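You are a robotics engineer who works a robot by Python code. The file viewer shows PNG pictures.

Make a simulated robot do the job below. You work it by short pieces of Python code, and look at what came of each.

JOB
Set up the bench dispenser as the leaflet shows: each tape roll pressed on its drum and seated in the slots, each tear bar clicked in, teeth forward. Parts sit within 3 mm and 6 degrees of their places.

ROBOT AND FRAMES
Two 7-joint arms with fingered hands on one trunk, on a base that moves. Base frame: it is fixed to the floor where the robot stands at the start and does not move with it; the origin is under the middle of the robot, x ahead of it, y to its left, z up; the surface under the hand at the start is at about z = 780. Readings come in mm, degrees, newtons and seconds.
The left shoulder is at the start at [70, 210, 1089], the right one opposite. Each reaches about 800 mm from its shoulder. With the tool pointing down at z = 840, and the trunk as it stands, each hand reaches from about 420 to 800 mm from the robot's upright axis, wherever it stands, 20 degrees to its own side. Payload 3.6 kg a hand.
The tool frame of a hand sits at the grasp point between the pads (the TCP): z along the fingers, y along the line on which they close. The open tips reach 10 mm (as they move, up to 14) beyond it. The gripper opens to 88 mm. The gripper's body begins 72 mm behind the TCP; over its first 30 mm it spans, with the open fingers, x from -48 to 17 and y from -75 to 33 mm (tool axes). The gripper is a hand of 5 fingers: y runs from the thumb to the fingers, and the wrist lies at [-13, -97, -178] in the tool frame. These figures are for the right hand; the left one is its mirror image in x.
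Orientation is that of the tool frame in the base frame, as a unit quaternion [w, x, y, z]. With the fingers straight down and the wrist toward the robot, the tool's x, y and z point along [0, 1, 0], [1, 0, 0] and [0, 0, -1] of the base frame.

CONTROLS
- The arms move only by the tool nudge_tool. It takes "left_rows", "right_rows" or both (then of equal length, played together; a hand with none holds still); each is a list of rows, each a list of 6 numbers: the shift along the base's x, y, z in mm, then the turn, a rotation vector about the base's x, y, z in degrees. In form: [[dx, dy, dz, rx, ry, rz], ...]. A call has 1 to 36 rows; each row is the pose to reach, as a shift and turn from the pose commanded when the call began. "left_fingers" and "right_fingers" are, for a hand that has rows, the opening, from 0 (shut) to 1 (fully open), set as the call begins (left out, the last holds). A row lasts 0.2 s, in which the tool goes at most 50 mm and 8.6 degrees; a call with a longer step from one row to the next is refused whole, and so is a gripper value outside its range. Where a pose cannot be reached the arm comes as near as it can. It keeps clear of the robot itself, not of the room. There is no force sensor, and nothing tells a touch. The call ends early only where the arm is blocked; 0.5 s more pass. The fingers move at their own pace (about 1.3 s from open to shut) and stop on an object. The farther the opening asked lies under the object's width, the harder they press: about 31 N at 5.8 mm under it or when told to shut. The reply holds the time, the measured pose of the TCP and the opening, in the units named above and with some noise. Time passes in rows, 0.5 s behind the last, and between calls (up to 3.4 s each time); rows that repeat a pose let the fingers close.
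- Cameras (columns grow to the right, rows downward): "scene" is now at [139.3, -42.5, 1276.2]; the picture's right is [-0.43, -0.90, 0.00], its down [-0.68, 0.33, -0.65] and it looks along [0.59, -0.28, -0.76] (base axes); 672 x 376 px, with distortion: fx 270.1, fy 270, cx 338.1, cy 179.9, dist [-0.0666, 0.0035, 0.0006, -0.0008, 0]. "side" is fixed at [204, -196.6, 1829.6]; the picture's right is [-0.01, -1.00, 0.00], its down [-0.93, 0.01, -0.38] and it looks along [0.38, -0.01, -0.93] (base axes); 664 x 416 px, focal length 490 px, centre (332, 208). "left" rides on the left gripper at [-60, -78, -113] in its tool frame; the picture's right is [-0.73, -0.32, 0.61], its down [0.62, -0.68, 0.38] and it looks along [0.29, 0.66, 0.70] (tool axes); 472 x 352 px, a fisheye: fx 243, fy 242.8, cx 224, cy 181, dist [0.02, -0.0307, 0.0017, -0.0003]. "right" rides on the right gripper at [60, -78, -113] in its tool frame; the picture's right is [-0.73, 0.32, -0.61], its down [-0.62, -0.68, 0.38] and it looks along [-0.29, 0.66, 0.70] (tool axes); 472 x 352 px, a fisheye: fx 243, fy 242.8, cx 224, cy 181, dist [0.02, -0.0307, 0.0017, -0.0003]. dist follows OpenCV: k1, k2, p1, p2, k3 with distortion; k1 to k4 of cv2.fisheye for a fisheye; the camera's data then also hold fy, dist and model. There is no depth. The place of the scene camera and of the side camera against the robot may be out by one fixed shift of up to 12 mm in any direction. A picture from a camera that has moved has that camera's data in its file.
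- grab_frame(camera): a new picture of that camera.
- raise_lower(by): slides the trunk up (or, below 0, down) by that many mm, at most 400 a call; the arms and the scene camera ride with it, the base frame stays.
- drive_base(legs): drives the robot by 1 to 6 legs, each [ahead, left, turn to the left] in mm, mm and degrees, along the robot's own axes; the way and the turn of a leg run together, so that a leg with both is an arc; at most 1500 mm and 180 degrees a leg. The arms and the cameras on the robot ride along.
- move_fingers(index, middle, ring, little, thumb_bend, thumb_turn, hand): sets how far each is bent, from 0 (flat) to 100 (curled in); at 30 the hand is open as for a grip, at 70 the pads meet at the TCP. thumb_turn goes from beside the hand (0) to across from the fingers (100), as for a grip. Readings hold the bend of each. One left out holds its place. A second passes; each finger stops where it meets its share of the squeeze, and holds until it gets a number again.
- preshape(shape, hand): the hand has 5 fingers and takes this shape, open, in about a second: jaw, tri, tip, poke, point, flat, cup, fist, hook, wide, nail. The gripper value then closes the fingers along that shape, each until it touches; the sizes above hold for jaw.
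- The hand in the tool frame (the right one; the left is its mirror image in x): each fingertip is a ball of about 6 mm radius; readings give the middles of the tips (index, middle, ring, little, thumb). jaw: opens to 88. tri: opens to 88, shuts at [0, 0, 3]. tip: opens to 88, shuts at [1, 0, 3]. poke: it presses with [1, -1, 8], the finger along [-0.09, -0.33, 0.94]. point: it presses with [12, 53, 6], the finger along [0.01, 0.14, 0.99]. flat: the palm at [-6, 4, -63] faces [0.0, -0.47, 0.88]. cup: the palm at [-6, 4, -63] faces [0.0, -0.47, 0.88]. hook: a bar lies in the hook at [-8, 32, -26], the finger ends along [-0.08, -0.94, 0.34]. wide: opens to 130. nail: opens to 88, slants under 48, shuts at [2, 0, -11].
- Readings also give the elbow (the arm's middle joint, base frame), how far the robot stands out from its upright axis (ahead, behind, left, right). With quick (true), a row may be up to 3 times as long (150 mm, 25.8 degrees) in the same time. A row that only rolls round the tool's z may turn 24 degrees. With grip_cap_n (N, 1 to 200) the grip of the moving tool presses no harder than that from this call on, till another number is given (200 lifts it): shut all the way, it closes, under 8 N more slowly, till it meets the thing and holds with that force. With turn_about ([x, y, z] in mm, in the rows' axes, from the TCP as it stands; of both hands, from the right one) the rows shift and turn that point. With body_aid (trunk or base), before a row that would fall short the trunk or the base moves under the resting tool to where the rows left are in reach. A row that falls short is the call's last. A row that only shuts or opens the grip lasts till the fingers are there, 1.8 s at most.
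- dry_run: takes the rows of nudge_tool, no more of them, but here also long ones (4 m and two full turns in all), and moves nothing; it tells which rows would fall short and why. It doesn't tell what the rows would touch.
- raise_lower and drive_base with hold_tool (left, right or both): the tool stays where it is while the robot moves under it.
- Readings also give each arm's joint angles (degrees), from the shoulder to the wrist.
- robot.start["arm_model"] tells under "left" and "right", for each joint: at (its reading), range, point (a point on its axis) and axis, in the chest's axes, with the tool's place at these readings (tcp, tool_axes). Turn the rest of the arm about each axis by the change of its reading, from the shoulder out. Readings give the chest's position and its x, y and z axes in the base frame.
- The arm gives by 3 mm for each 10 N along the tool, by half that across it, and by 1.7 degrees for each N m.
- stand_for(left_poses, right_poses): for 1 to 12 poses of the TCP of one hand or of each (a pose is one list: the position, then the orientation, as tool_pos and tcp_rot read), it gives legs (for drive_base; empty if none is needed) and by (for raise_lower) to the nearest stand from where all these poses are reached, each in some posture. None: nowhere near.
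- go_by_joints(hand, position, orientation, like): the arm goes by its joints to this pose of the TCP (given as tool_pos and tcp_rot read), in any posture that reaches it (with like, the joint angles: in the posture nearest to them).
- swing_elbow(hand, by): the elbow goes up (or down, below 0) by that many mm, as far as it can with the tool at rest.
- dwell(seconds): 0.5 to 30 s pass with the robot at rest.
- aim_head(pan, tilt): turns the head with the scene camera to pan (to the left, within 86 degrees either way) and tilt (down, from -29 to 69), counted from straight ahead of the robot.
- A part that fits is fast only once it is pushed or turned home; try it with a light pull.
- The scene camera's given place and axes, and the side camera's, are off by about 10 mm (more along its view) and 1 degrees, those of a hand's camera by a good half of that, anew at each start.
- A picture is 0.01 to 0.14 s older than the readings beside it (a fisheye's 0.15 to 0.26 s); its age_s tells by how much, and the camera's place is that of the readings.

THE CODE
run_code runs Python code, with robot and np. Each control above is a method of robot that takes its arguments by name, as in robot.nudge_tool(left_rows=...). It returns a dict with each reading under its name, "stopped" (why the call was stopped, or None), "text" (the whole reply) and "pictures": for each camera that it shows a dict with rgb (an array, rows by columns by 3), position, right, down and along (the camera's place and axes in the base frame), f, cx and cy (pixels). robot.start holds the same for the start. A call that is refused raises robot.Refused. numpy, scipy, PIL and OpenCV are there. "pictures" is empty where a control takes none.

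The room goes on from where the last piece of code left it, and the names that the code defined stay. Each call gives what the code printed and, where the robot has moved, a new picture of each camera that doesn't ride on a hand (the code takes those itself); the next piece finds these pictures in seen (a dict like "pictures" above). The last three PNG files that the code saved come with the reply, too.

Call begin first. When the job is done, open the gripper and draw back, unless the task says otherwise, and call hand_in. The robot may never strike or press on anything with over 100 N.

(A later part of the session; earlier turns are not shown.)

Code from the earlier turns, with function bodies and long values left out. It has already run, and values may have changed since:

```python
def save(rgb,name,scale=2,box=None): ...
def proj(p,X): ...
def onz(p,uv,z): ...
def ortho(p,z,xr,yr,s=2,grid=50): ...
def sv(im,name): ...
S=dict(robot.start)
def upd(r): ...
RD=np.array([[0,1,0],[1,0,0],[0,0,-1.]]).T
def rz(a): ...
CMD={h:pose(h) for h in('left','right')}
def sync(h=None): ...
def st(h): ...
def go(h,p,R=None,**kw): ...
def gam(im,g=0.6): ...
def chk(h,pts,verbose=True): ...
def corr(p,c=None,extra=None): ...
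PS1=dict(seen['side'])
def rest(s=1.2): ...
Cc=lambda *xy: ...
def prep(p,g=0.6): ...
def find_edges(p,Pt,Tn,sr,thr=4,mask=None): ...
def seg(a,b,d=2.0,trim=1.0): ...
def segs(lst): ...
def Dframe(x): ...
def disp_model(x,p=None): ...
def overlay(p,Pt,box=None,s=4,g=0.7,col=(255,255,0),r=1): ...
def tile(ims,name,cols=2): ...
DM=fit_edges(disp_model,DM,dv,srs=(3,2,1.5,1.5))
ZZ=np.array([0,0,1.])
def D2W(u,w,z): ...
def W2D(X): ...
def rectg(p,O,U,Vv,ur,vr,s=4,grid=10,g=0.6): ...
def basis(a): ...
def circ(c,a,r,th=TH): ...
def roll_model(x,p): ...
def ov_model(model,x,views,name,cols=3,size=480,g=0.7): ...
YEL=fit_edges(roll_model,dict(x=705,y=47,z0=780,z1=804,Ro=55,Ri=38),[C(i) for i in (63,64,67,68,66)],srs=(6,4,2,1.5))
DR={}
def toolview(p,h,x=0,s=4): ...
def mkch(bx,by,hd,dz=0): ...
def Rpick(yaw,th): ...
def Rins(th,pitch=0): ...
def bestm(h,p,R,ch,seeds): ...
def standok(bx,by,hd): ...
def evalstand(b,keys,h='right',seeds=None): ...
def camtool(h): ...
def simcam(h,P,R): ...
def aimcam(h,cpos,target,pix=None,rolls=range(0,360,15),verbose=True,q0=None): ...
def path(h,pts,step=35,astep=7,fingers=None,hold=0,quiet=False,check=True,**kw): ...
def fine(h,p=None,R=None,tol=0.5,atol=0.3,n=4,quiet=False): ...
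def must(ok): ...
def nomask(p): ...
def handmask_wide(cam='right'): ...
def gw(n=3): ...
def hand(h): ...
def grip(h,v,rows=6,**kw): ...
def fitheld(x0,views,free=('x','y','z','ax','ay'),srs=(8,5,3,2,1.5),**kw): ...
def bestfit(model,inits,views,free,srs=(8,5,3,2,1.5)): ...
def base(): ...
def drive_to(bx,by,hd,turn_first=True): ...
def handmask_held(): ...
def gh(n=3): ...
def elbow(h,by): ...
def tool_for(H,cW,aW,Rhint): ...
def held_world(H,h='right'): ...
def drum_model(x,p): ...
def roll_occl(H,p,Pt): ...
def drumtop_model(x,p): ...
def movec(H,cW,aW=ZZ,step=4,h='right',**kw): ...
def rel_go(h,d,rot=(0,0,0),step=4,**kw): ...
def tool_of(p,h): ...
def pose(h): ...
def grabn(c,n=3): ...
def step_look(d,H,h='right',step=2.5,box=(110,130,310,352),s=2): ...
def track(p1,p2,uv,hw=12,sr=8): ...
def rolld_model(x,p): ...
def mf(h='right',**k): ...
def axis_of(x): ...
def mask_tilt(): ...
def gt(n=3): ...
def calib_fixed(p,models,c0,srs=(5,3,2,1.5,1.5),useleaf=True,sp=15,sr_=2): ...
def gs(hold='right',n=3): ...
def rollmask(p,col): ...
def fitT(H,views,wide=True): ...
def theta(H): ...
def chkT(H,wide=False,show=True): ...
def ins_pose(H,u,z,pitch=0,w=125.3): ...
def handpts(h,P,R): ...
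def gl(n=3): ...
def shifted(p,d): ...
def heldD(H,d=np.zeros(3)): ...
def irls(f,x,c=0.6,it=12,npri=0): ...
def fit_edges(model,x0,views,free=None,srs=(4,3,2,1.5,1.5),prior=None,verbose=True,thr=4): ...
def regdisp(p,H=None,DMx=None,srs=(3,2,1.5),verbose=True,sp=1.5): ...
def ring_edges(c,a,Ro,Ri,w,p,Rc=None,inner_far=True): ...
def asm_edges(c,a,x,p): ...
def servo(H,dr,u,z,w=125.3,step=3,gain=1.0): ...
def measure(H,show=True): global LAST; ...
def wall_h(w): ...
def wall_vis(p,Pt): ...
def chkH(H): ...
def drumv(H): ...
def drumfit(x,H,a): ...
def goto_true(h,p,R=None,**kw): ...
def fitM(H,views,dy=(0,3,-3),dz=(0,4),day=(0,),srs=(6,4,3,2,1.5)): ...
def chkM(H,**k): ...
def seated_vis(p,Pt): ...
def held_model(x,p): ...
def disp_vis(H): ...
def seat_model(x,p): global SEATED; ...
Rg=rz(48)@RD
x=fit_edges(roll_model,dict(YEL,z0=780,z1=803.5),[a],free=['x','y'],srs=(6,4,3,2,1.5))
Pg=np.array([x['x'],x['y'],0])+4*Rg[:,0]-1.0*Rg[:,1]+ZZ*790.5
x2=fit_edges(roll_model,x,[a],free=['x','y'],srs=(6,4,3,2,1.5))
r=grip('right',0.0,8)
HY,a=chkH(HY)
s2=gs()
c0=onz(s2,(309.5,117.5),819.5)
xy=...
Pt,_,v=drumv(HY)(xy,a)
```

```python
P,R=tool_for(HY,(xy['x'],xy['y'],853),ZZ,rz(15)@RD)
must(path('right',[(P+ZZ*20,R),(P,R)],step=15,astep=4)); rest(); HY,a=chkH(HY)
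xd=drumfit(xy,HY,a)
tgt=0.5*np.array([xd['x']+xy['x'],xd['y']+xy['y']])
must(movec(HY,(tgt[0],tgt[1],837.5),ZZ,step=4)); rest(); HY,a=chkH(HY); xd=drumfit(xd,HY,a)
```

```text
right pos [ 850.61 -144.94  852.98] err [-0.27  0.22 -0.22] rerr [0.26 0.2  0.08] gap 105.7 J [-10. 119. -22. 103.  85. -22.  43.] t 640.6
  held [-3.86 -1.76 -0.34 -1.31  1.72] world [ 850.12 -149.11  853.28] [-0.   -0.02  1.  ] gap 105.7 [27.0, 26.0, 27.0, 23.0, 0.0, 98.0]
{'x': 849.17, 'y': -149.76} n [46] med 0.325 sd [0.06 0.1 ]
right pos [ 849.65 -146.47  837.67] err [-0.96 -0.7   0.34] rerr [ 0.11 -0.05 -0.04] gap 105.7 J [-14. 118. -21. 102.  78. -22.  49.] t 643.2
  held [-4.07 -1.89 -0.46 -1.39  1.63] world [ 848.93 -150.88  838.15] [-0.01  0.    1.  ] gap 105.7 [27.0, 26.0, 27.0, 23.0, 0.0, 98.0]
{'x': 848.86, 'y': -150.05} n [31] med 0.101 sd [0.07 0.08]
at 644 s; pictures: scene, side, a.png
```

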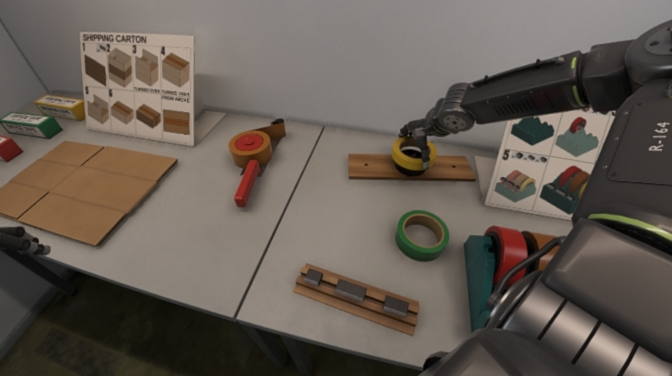

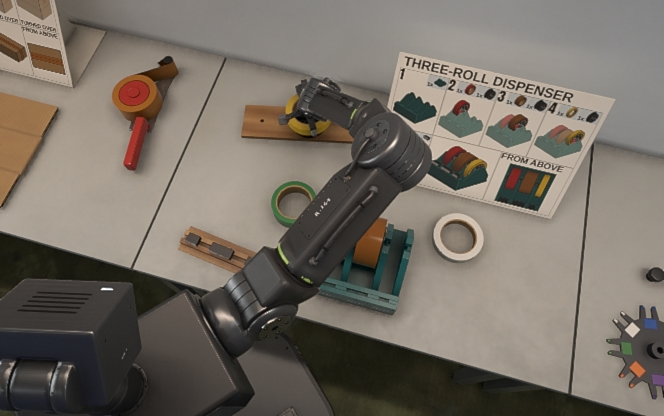

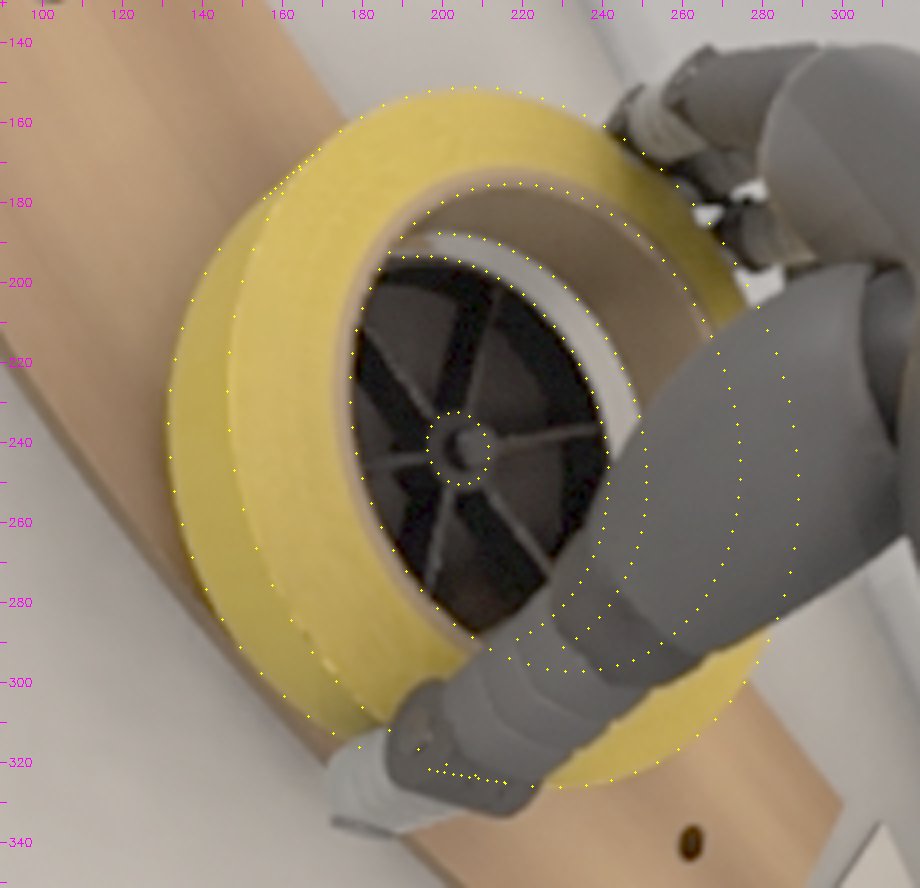

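```python
ims=[]; tgt=np.array([849.1,-149.9]); H2=HY; bad=False
for z in (831,824,816,809):
    c,a_=held_world(H2); t=c[:2]+(tgt-c[:2])*0.6
    must(movec(H2,(t[0],t[1],z),a_,step=2.5,quiet=True)); rest(1.0); print(pose('right')[0]-CMD['right'][0])
    Hn,a=chkH(dict(H2,drum=z<830))
    bad=abs(Hn['z']-HY['z'])>2.5 or abs(Hn['ay']-HY['ay'])>3.5 or abs(Hn['ax']-HY['ax'])>3.5 or held_world(Hn)[0][2]-z>3.5; H2=Hn
    if bad: print('check'); break
if not bad:
    H2,a=step_look((0,0,-5),H2); H2,a=step_look((0,0,-3),H2); H2,a=step_look((0,0,-2.5),H2)
    H2,seated=step_look((0,0,7),H2)
    H2,a=step_look((0,0,5),H2)
    print('hub shift',track(seated,a,(222,222)),'if left behind',proj(a,np.array([849,-150,819.5]))-proj(seated,np.array([849,-150,819.5])))
    tile(ims,'a.png',3)
```

```text
[-0.37  0.33  0.33]
  held [-4.05 -1.87 -0.59 -1.64  1.67] world [ 849.59 -149.22  831.28] [-0.01  0.    1.  ] gap 105.7 [27.0, 26.0, 27.0, 23.0, 0.0, 98.0]
[-1.2 -0.4  0.3]
  held [-4.11 -2.07  0.49 -0.05  1.78] world [ 848.29 -150.51  822.89] [0.02 0.01 1.  ] gap 105.0 [27.0, 26.0, 27.0, 23.0, 0.0, 98.0]
[-1.5   0.32  0.26]
  held [-3.96 -2.04  0.72  0.01  1.29] world [ 848.46 -149.29  815.74] [0.02 0.02 1.  ] gap 104.6 [27.0, 26.0, 27.0, 23.0, 0.0, 98.0]
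[-0.13  0.59  0.24]
  held [-4.14 -2.17  0.7  -0.25  1.32] world [ 850.14 -149.59  809.01] [0.01 0.01 1.  ] gap 104.9 [27.0, 26.0, 27.0, 23.0, 0.0, 98.0]
right pos [ 850.28 -145.21  806.51] err [-1.02  0.39  2.22] rerr [ 0.17 -0.23 -0.07] gap 104.9 J [-18. 112. -17. 101.  69. -24.  54.] t 655.0
{'x': -4.2, 'y': -1.92, 'z': 0.31, 'ax': -0.73, 'ay': 1.2} n [101] med 0.198 sd [0.04 0.06 0.08 0.1  0.11]
  world [ 849.5  -149.77  806.37] [-0.    0.01  1.  ] gap 104.9
right pos [ 850.36 -144.7   806.01] err [-0.93  0.9   4.73] rerr [ 0.19 -0.17 -0.09] gap 105.2 J [-18. 112. -16. 101.  70. -24.  53.] t 657.0
{'x': -4.54, 'y': -1.89, 'z': -0.11, 'ax': -0.84, 'ay': 1.21} n [105] med 0.185 sd [0.04 0.06 0.08 0.1  0.1 ]
  world [ 849.71 -149.57  806.3 ] [-0.    0.01  1.  ] gap 105.2
right pos [ 849.97 -145.41  804.49] err [-1.33  0.19  5.7 ] rerr [ 0.16 -0.27  0.06] gap 105.2 J [-19. 112. -16. 101.  70. -24.  53.] t 658.6
{'x': -4.48, 'y': -1.93, 'z': -0.32, 'ax': -0.84, 'ay': 1.25} n [105] med 0.181 sd [0.04 0.06 0.08 0.1  0.1 ]
  world [ 849.27 -150.22  804.99] [-0.    0.01  1.  ] gap 105.2
right pos [ 850.6  -144.58  806.67] err [-0.69  1.01  0.88] rerr [ 0.17  0.12 -0.06] gap 105.2 J [-18. 112. -17. 101.  71. -23.  52.] t 660.5
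{'x': -4.32, 'y': -1.98, 'z': 0.49, 'ax': -0.71, 'ay': 1.11} n [103] med 0.211 sd [0.04 0.06 0.08 0.1  0.11]
  world [ 849.8  -149.28  806.35] [0.01 0.01 1.  ] gap 105.2
right pos [ 851.37 -145.52  810.52] err [ 0.07  0.08 -0.26] rerr [0.2  0.14 0.08] gap 105.2 J [-18. 113. -17. 101.  72. -23.  51.] t 662.2
{'x': -4.27, 'y': -2.07, 'z': 0.56, 'ax': -0.69, 'ay': 1.19} n [103] med 0.18 sd [0.04 0.06 0.08 0.1  0.11]
  world [ 850.47 -150.2   810.14] [0.01 0.01 1.  ] gap 105.2
hub shift [-0.13  0.03  0.93] if left behind [-5.62  0.9 ]
at 662 s; pictures: scene, side, a.png
```

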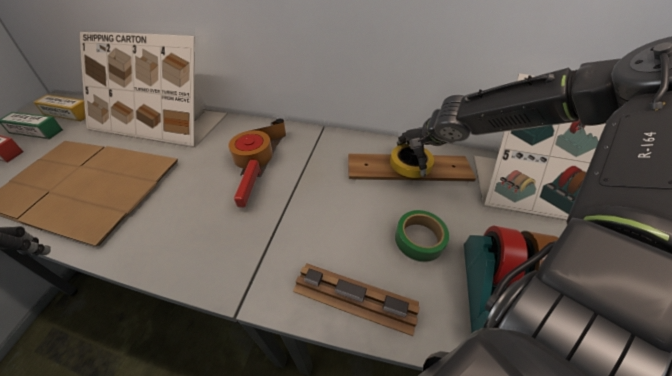

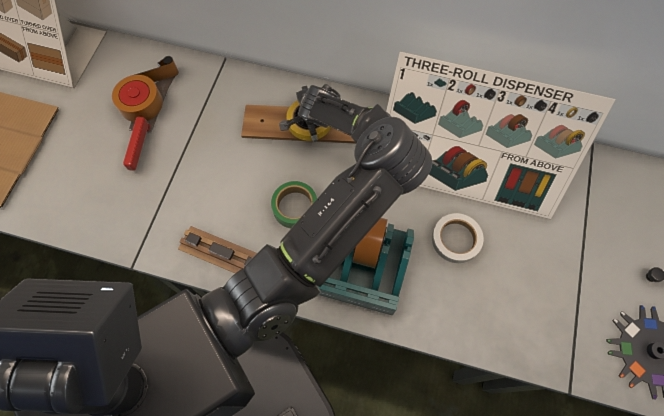

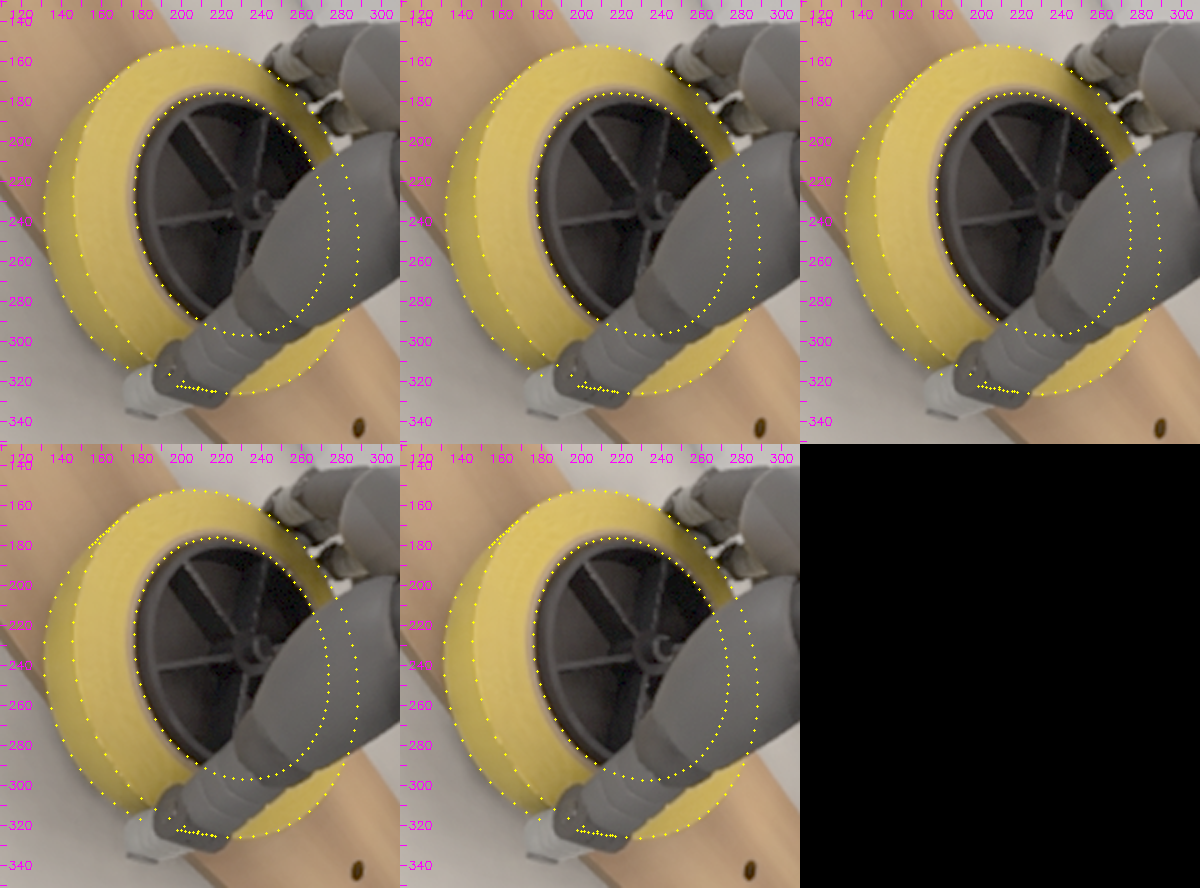

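```python
H2,a=step_look((0,0,-5.5),H2,step=2)
r=grip('right',1.0,5)
must(rel_go('right',(0,0,45),step=10)); rest(); a0=gw()
x=fit_edges(rolld_model,dict(x=849.7,y=-149.7,z1=818,w=23.6,Ro=55.2,Ri=38.2),[a0],free=['x','y','z1'],srs=(4,3,2,1.5))
cY=np.array([x['x'],x['y'],806.3]); Rt=Rpick(35,42); OFF=np.array([-2.4,0.5,-0.3]); Pt0=cY-Rt@OFF; print(Pt0)
must(path('right',[(Pt0+ZZ*70,Rpick(25,20)),(Pt0+ZZ*55,Rt)],step=15,astep=5)); rest(); print(S['right_elbow'])
a=gw(); x1=fit_edges(rolld_model,x,[a],free=['x','y','z1'],srs=(4,3,2,1.5))
cY[:2]=0.5*(cY[:2]+[x1['x'],x1['y']]); Pt0=cY-Rt@OFF
must(goto_true('right',Pt0+ZZ*20,Rt,step=8)); rest(); print(pose('right')[0]-Pt0)
a=gw(); x1=fit_edges(rolld_model,x1,[a],free=['x','y','z1'],srs=(4,3,2,1.5))
Pt,_,v=rolld_model(x1,a); sv(overlay(a,Pt[v],(0,0,472,352),2,g=0.6),'a.png')
```

```text
right pos [ 851.96 -145.93  806.41] err [ 0.67 -0.33  1.13] rerr [ 0.23  0.   -0.03] gap 105.2 J [-18. 112. -17. 101.  71. -24.  52.] t 664.1
{'x': -4.26, 'y': -2.05, 'z': 0.52, 'ax': -0.79, 'ay': 1.21} n [103] med 0.197 sd [0.04 0.06 0.08 0.1  0.11]
  world [ 851.08 -150.58  806.07] [0.   0.01 1.  ] gap 105.2
right gap 129.8 bend [13.0, 15.0, 12.0, 0.0, 0.0, 100.0] tips [[6.2, 70.0, -12.5], [-10.6, 71.0, -11.0], [-24.3, 70.9, -14.2], [-37.9, 63.7, -30.4], [0.4, -70.5, -13.6]]
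right pos [ 850.19 -146.31  850.37] err [-1.1  -0.72  0.08] rerr [ 0.19  0.11 -0.1 ] gap 129.8 J [-12. 118. -21. 103.  82. -23.  45.] t 667.6
{'x': 851.36, 'y': -150.83, 'z1': 816.48} n [125] med 0.176 sd [0.06 0.04 0.12]
[ 850.04 -149.82  804.47]
right pos [ 850.95 -149.56  859.14] err [ 0.9   0.26 -0.33] rerr [0.02 0.06 0.05] gap 129.8 J [-17. 118. -16. 117.  28. -47.  59.] t 671.6
[554.2, -284.5, 1187.3]
{'x': 852.2, 'y': -149.32, 'z1': 818.7} n [188] med 0.293 sd [0.06 0.04 0.06]
right pos [ 849.19 -149.17  824.13] err [-0.25  0.28 -0.55] rerr [-0.01  0.04 -0.01] gap 129.8 J [-24. 112. -11. 116.  22. -50.  60.] t 674.2
[-1.33  0.09 19.57]
{'x': 851.47, 'y': -148.43, 'z1': 818.63} n [146] med 0.339 sd [0.08 0.04 0.05]
at 675 s; pictures: scene, side, a.png
```

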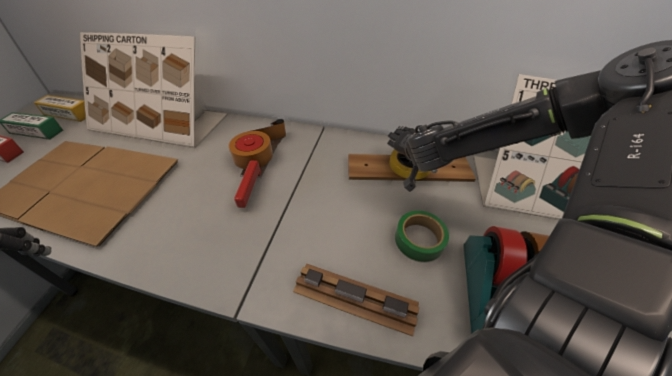

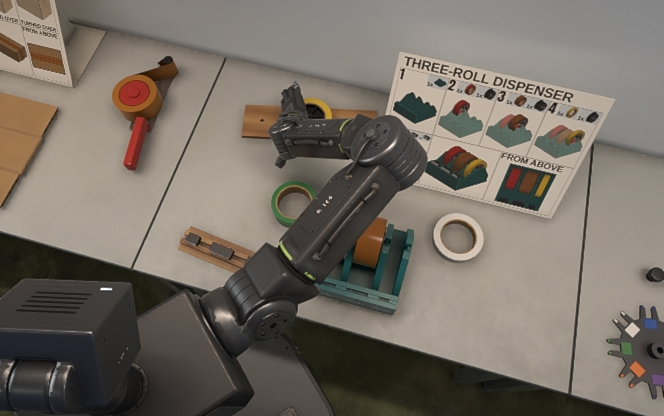

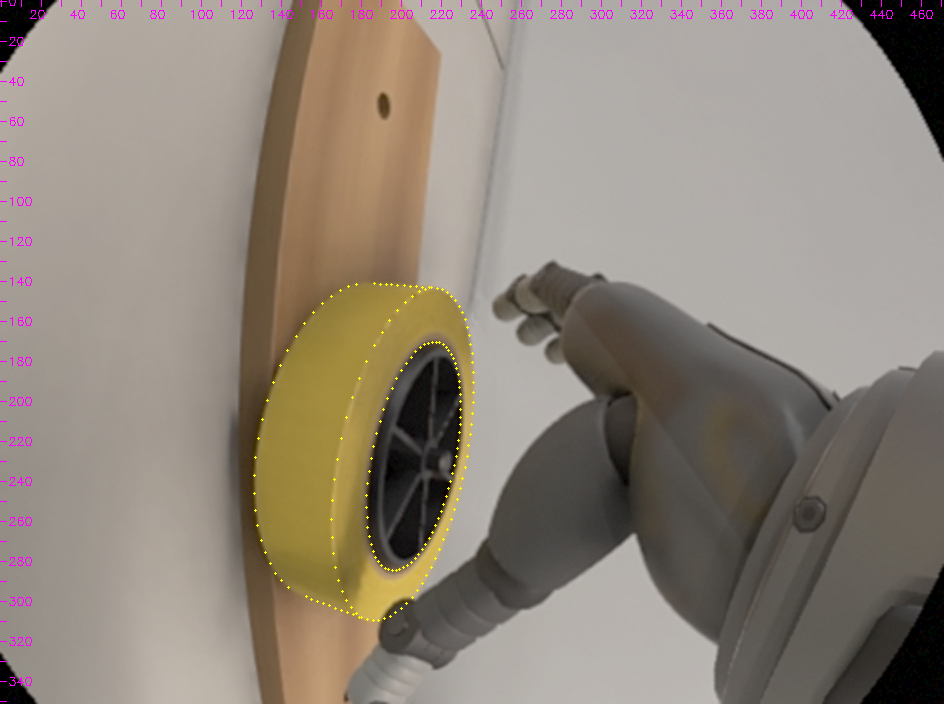

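```python
cY[:2]=[851.5,-149.2]; Pt0=cY-Rt@OFF
must(goto_true('right',Pt0+ZZ*8,Rt,step=4)); rest(0.8)
must(goto_true('right',Pt0+ZZ*0.5,Rt,step=2.5)); rest(); print(pose('right')[0]-Pt0)
P,R=pose('right'); c=R.T@(cY-P)
HT=dict(x=c[0],y=c[1],z=c[2],ax=0,ay=0,az=0,a0=tuple(R.T@ZZ),Ro=55.3,Ri=38.2,w=23.6,drum=True,Rf=42.1,Rd=33.9)
ims=[]; HT,a=chkM(HT)
r=grip('right',0.93,3)
mf(index=70,middle=70,thumb_bend=70,thumb_turn=96,ring=10,little=0); rest(1.0); hand('right'); HT,a=chkM(HT)
mf(index=70,middle=70,thumb_bend=70); rest(1.0); hand('right'); HT,a=chkM(HT)
tile(ims,'a.png',3)
```

```text
right pos [ 848.71 -148.41  814.58] err [-1.78  0.26  1.47] rerr [-0.03  0.05 -0.1 ] gap 129.8 J [-27. 112.  -9. 115.  21. -50.  61.] t 676.4
right pos [ 850.98 -147.72  805.92] err [-0.97  0.76  2.31] rerr [-0.06  0.19 -0.26] gap 129.8 J [-31. 111.  -6. 114.  20. -50.  61.] t 678.7
[0.2  1.12 1.82]
  score 84 held [-1.87 -0.27  0.02] theta [42.09 -0.47] world [ 850.96 -148.38  807.54] [-0. -0.  1.] gap 129.8
right gap 115.2 bend [21.0, 21.0, 22.0, 15.0, 0.0, 100.0] tips [[5.4, 61.2, -6.6], [-9.4, 62.4, -5.3], [-23.5, 60.0, -5.4], [-36.2, 56.6, -22.8], [-0.9, -62.7, -6.2]]
right gap 105.9 bend [26.0, 25.0, 9.0, 2.0, 1.0, 100.0] tips [[5.1, 56.6, -4.2], [-10.1, 58.8, -2.0], [-26.1, 72.8, -10.5], [-45.1, 62.3, -27.8], [0.4, -63.9, -5.4]]
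right gap 106.3 bend [26.0, 25.0, 9.0, 0.0, 1.0, 100.0] tips [[5.1, 56.6, -4.2], [-10.1, 58.8, -2.0], [-26.1, 72.8, -10.5], [-44.9, 63.2, -28.7], [-0.7, -64.4, -5.6]]
  score 80 held [-3.49 -1.17  3.78] theta [43.35 -0.24] world [ 852.17 -150.69  806.64] [ 0.02 -0.02  1.  ] gap 106.3
right gap 106.2 bend [26.0, 25.0, 9.0, 0.0, 4.0, 99.0] tips [[5.1, 56.2, -2.6], [-11.2, 57.7, -0.1], [-26.1, 72.8, -10.5], [-43.8, 64.1, -29.4], [-3.9, -64.9, -5.9]]
right gap 106.2 bend [26.0, 26.0, 9.0, 0.0, 2.0, 99.0] tips [[5.1, 56.2, -2.6], [-11.2, 57.7, -0.1], [-26.1, 72.8, -10.5], [-44.6, 63.5, -31.0], [-3.9, -64.9, -5.9]]
  score 87 held [-4.67 -1.78  5.22] theta [43.39  0.05] world [ 852.29 -153.28  805.92] [ 0.02 -0.02  1.  ] gap 106.2
at 686 s; pictures: scene, side, a.png
```

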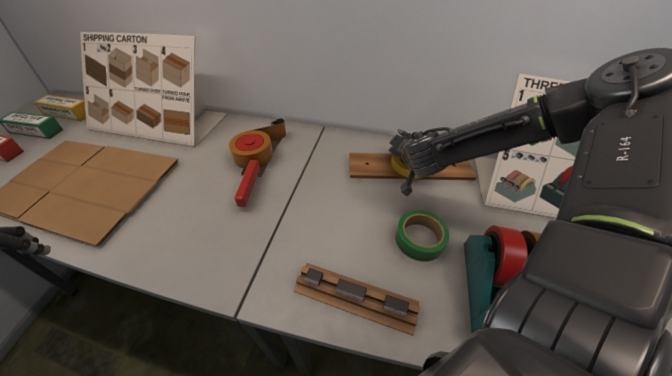

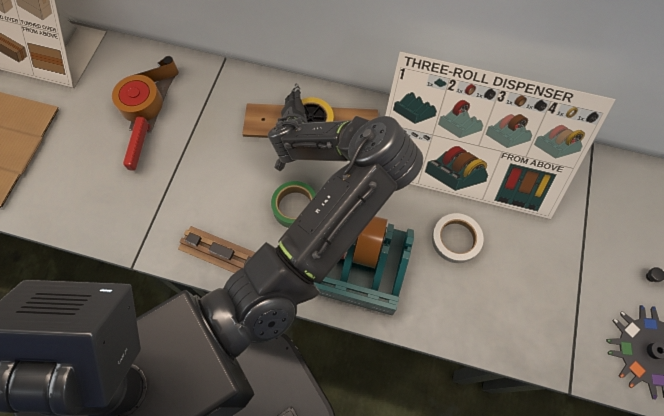

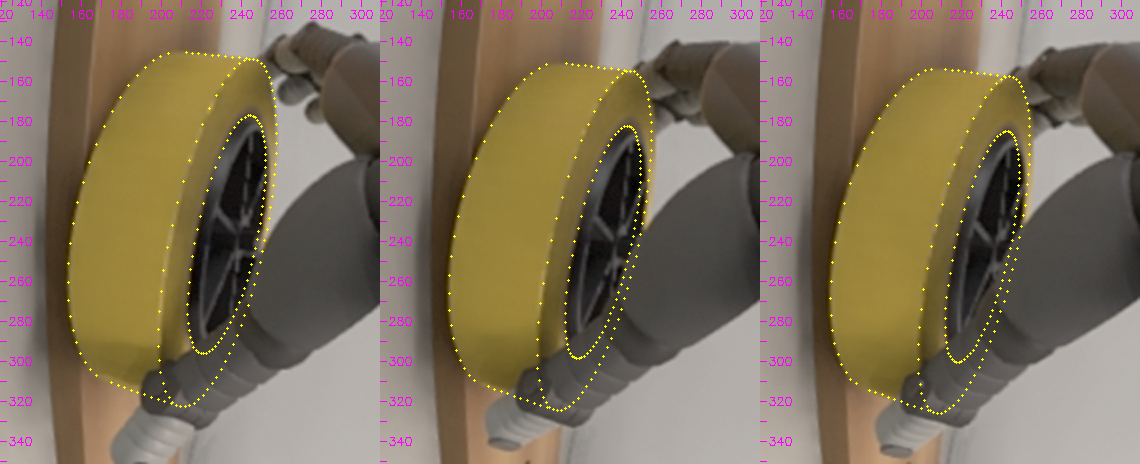

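```python
ims=[]
def hc(H):
    a_=axis_of(H); c=np.array([H['x'],H['y'],H['z']]); t=np.cross([0,1,0],a_)*-1; t/=np.linalg.norm(t); t*=np.sign(-t[2])
    T_=np.array(S['right_fingertips'])[[0,1,4]]-c; print('  tips h',T_@a_,'t',T_@t)
must(rel_go('right',(0,0,6),step=2,quiet=True)); rest(1.5); HT,a=chkM(HT); hc(HT)
must(rel_go('right',(0,0,10),step=3,quiet=True)); rest(1.5); HT,a=chkM(HT); hc(HT)
P,R=CMD['right']
must(path('right',[(P+ZZ*12,R),(P,R),(P+ZZ*12,R),(P,R)],step=12,quiet=True)); rest(2); HT,a=chkM(HT); hc(HT); hand('right')
tile(ims,'a.png',3)
```

```text
score 89 held [-2.38 -2.48  6.51] theta [44.25 -0.71] world [ 853.6  -155.54  806.2 ] [ 0.02 -0.04  1.  ] gap 105.9
  tips h [0.58 8.47 7.38] t [11.71 -2.11 10.44]
  score 36 held [-3.31  4.45 11.77] theta [50.27 -0.3 ] world [ 860.83 -154.35  813.18] [ 0.08 -0.12  0.99] gap 90.5
  tips h [-1.45  8.39 14.65] t [13.08  2.33  8.34]
  score 42 held [-4.43  3.8  11.1 ] theta [47.3  -0.48] world [ 861.2  -155.2   815.22] [ 0.05 -0.08  1.  ] gap 88.1
  tips h [-2.19 10.04 17.53] t [13.39  4.1   5.23]
right gap 88.1 bend [35.0, 73.0, 9.0, 0.0, 20.0, 98.0] tips [[6.0, 46.0, 2.5], [-9.0, -0.7, 1.3], [-26.1, 72.8, -10.5], [-44.5, 64.8, -31.3], [-13.4, -54.8, -4.3]]
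at 696 s; pictures: scene, side, a.png
```

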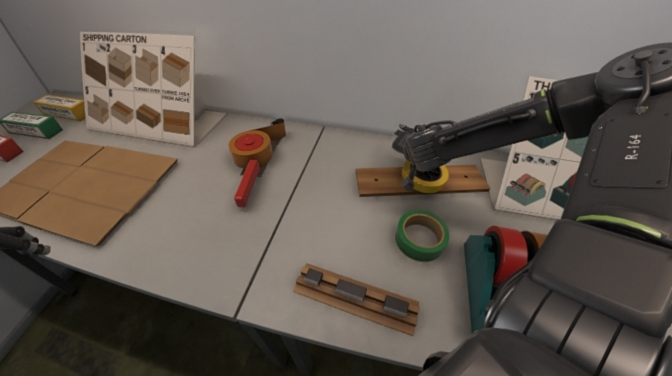

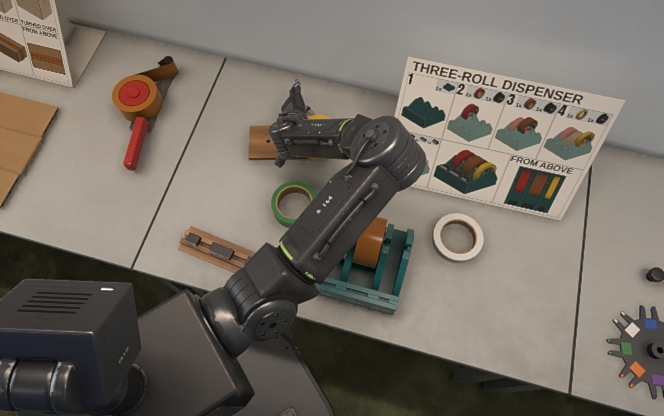

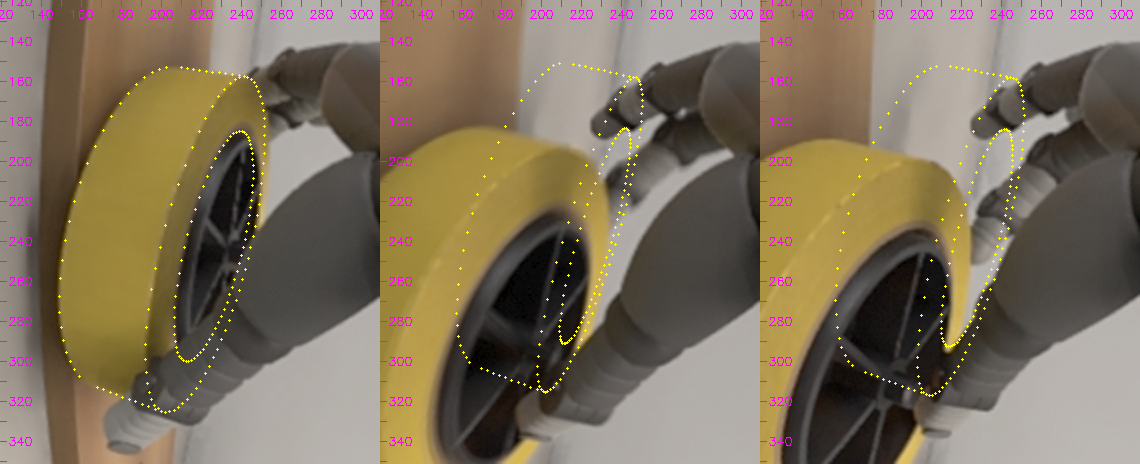

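```python
must(rel_go('right',(0,0,40),step=8)); r=grip('right',1.0,4)
must(go('right',(760,-20,930),rz(5)@RD,step=20,astep=5)); rest()
a=gw(); save(gam(a['rgb'],0.7),'a.png',2)
must(go('right',(700,130,1000),rz(30)@RD,step=25,astep=5)) if False else None
s2=gs(); s1=corr(PS1)
tile([ortho(s1,791,(700,950),(-450,100),2),ortho(s2,791,(700,950),(-450,100),2)],'b.png',1)
```

```text
right pos [ 851.14 -149.92  858.3 ] err [-0.82 -1.44 -1.3 ] rerr [ 0.09  0.13 -0.14] gap 88.1 J [-17. 117. -15. 117.  29. -48.  58.] t 697.2
right gap 129.5 bend [13.0, 15.0, 12.0, 0.0, 0.0, 100.0] tips [[5.6, 69.4, -12.3], [-8.6, 71.3, -10.9], [-23.8, 71.1, -13.6], [-38.6, 64.9, -31.1], [-0.2, -70.5, -12.6]]
right pos [761.16 -18.55 931.63] err [1.16 1.45 1.63] rerr [-0.02 -0.15  0.09] gap 129.5 J [ -8. 118.   4. 128.  70. -58.  82.] t 701.9
at 703 s; pictures: scene, side, a.png, b.png
```

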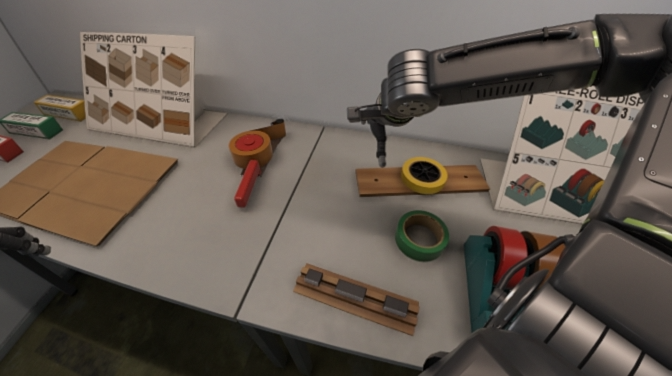

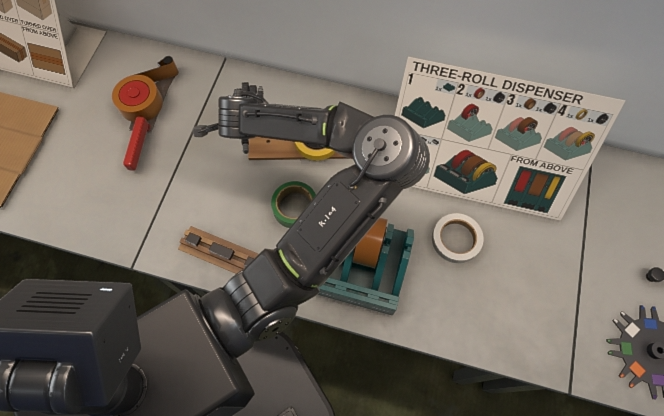

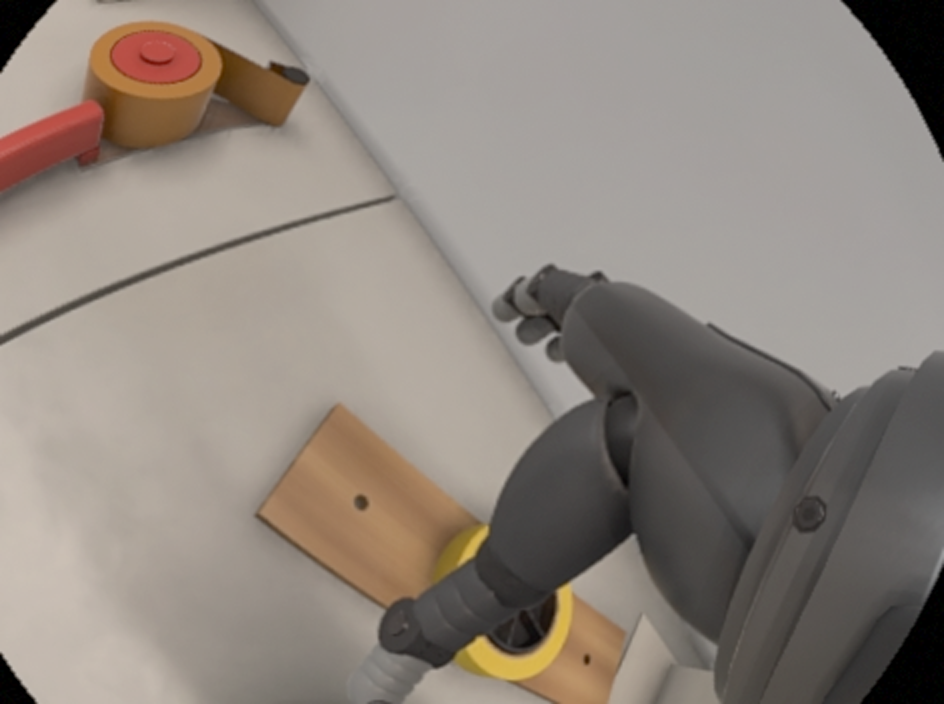

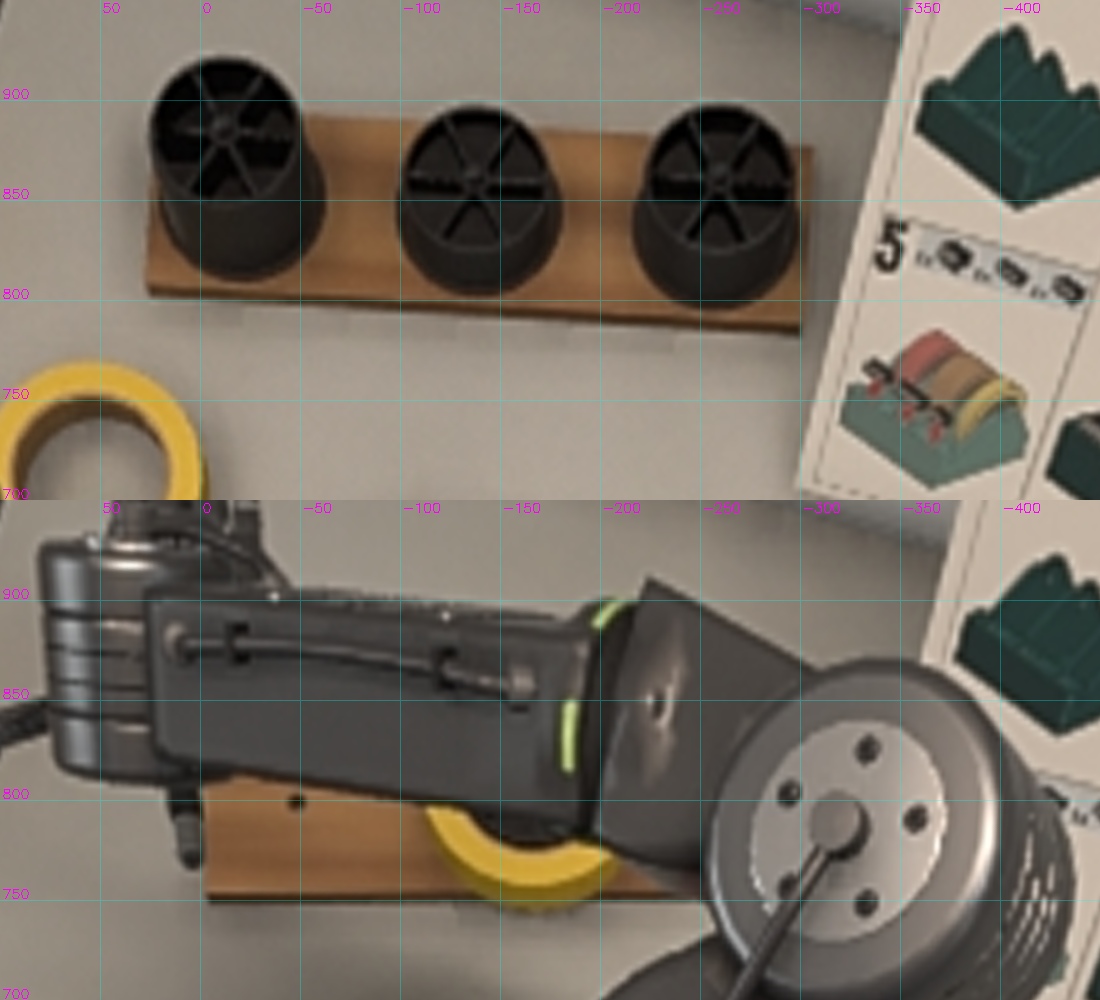

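```python
must(go('right',(790,-215,905),rz(5)@RD,step=20,astep=5)); rest()
a=gw(); c0=onz(s2,(316,148),818)
x=bestfit(rolld_model,[dict(x=xx,y=yy,z1=818,w=23.6,Ro=55.2,Ri=38.2) for xx in(793,800) for yy in(-160,-168)],[a],('x','y'))
Pt,_,v=rolld_model(x,a); sv(overlay(a,Pt[v],(0,0,472,352),2,g=0.6),'a.png')
def capsule_clear(H,u,z,pitch,pts):
    P,R=ins_pose(H,u,z,pitch); out={}
    uu,ww=np.meshgrid(np.linspace(168.5,182.5,8),np.arange(28.5,186.5,1.0)); W_=np.stack([uu,ww,wall_h(ww)],-1).reshape(-1,3)
    uu,zz=np.meshgrid(np.linspace(168.5,182.5,8),np.arange(785,820,2.)); W_=np.vstack([W_,np.stack([uu,np.full_like(uu,186),zz],-1).reshape(-1,3)])
    for k,(chain,r_) in pts.items():
        ch=np.array(chain,float); Q=np.vstack([np.linspace(ch[i],ch[i+1],12) for i in range(len(ch)-1)]); Q=W2D(P+Q@R.T)
        out[k]=round(float(np.linalg.norm(Q[:,None]-W_[None],axis=2).min()-r_),1)
    out['wrist z']=round(float((P+R@np.array([-13,-97,-178]))[2])); return out
FG=dict(thumb=([(0,-62,-4),(0,-57,-23),(0,-38,-47)],8.5),index=([(5,58,-3),(5,57,-17),(6,50,-37),(8,27,-66)],7.5),middle=([(-9,57.5,-1),(-9,57,-16),(-9,51,-37),(-9,27,-68)],7.5),
 ring=([(-23.5,54.5,-2.4),(-23.5,54,-17),(-24,49,-37),(-25,25,-66)],7.5),ringflat=([(-26,73,-10.5),(-26,67,-25),(-25,55,-43),(-25,25,-66)],7.5),little=([(-36,52,-20),(-37,49,-33),(-38,42,-48),(-40,20,-68)],7.5),littleflat=([(-44.5,64,-31),(-43,48,-48),(-40,20,-68)],7.5))
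for th in(0,12,18,25):
    t_=np.radians(th); a0=(-np.sin(t_),0,-np.cos(t_)); Hh=dict(x=-4.3,y=-1.5,z=0,ax=0,ay=0,a0=a0)
    for pt in(-4,0,4): print(th,pt,capsule_clear(Hh,153.6,853,pt,FG))
```

```text
right pos [ 787.78 -214.37  906.08] err [-2.22  0.63  1.08] rerr [ 0.16 -0.02  0.16] gap 129.5 J [ 26. 125. -50. 115.  85. -30.  44.] t 705.6
137.6 {'x': 798.18, 'y': -168.9}
137.6 {'x': 798.18, 'y': -168.9}
0 -4 {'thumb': -7.6, 'index': 12.0, 'middle': 5.5, 'ring': -3.6, 'ringflat': 5.2, 'little': -5.6, 'littleflat': -0.6, 'wrist z': 838}
0 0 {'thumb': -5.3, 'index': 10.7, 'middle': 3.2, 'ring': -6.2, 'ringflat': 2.1, 'little': -2.2, 'littleflat': -2.6, 'wrist z': 844}
0 4 {'thumb': -3.1, 'index': 9.2, 'middle': 0.8, 'ring': -7.0, 'ringflat': -1.3, 'little': 1.8, 'littleflat': -4.6, 'wrist z': 851}
12 -4 {'thumb': -3.4, 'index': 14.0, 'middle': 8.8, 'ring': 0.1, 'ringflat': 10.3, 'little': -6.6, 'littleflat': 5.4, 'wrist z': 875}
12 0 {'thumb': -1.1, 'index': 13.4, 'middle': 6.9, 'ring': -2.7, 'ringflat': 7.3, 'little': -4.8, 'littleflat': 3.5, 'wrist z': 881}
12 4 {'thumb': 0.8, 'index': 12.6, 'middle': 4.8, 'ring': -5.4, 'ringflat': 4.0, 'little': -1.2, 'littleflat': 2.6, 'wrist z': 888}
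18 -4 {'thumb': -1.0, 'index': 14.7, 'middle': 10.4, 'ring': 1.3, 'ringflat': 12.5, 'little': -4.9, 'littleflat': 9.3, 'wrist z': 893}
18 0 {'thumb': 1.0, 'index': 14.5, 'middle': 8.7, 'ring': -1.7, 'ringflat': 9.7, 'little': -6.6, 'littleflat': 7.0, 'wrist z': 900}
18 4 {'thumb': 2.8, 'index': 13.9, 'middle': 6.6, 'ring': -4.8, 'ringflat': 6.5, 'little': -3.1, 'littleflat': 5.8, 'wrist z': 906}
25 -4 {'thumb': 1.4, 'index': 15.5, 'middle': 12.0, 'ring': 1.8, 'ringflat': 15.0, 'little': -2.4, 'littleflat': 13.4, 'wrist z': 914}
25 0 {'thumb': 3.5, 'index': 15.5, 'middle': 9.8, 'ring': -1.1, 'ringflat': 12.3, 'little': -4.6, 'littleflat': 11.2, 'wrist z': 920}
25 4 {'thumb': 5.1, 'index': 15.4, 'middle': 7.5, 'ring': -4.2, 'ringflat': 9.2, 'little': -4.0, 'littleflat': 9.6, 'wrist z': 927}
at 707 s; pictures: scene, side, a.png
```

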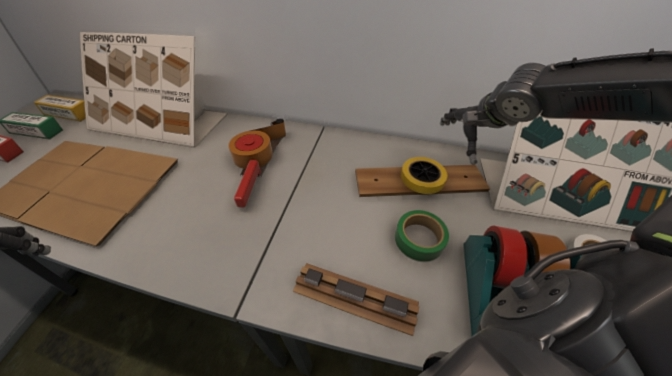

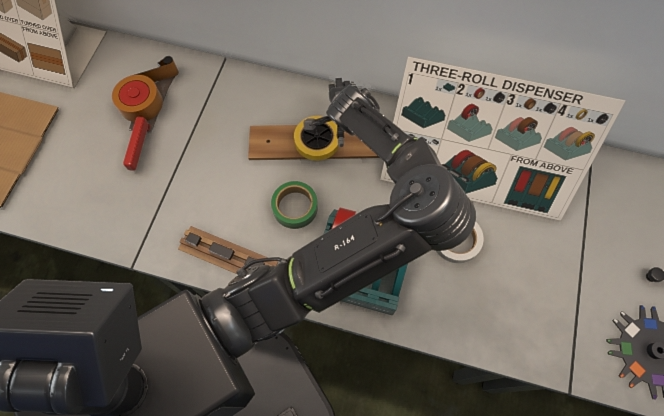

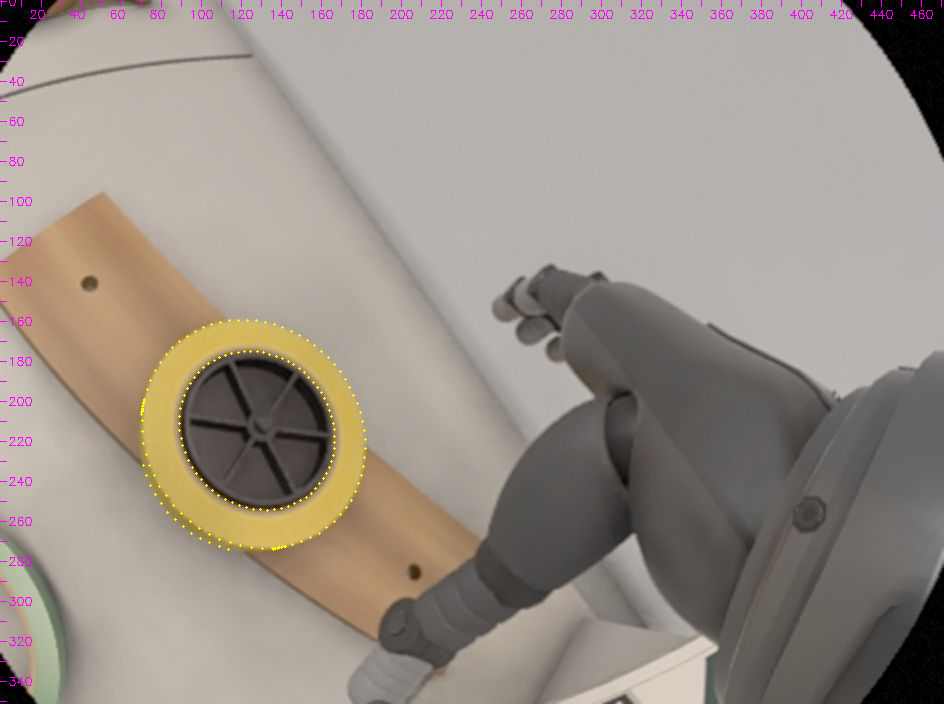

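```python
print(DM)
st('right'); st('left')
a=gw(); b=corr(grabn('scene')); c=corr(grabn('side'))
from PIL import Image
for nm,p in (('a.png',a),('b.png',b),('c.png',c)):
    im=Image.fromarray(p['rgb']); im.resize((im.width*2,im.height*2),Image.LANCZOS).save(nm)
```

```text
{'ox': 428.048149315566, 'oy': -153.02653867394406, 'yaw': -16.231410884776025, 'W': 182.58557195567843, 'd0': 27.68011253467877, 'h0': 845.213039465093, 'H': 872.9993041596166, 'hs': 818.1640348896564, 'sw0': 10.021124365978073, 'sw1': 17.959624804915947, 'sa0': 18.573352879715102, 'sb0': 51.54426844406535, 'sa1': 74.4854398224158, 'sb1': 119.80238806201149, 'sa2': 142.85571134959747, 'sb2': 163.99219493677268, 'ua0': 0.2021183149606566, 'ub0': 13.854550436515622, 'ua1': 56.07456283185197, 'ub1': 70.00298604026845, 'ua2': 124.47921381730993, 'ub2': 138.8807885887917, 'ua3': 168.50039280794135, 'ub3': 182.55906982573498, 'wa': 101.21146374979185, 'wb': 116.91498868057904, 'wc': 134.00234345824322, 'wd': 150.10729059627297}
right pos [ 788.02 -215.34  905.8 ] err [-1.98 -0.34  0.8 ] rerr [ 0.1  -0.07 -0.01] gap 129.5 J [ 26. 125. -50. 115.  84. -30.  44.] t 706.8
left pos [457.49 447.24 980.04] err [-0.72 -0.13 -0.14] rerr [ 0.05  0.08 -0.03] gap 87.5 J [ 138.   64. -125.  129.   91.  -54.   36.] t 706.8
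at 707 s; pictures: a.png, b.png, c.png
```

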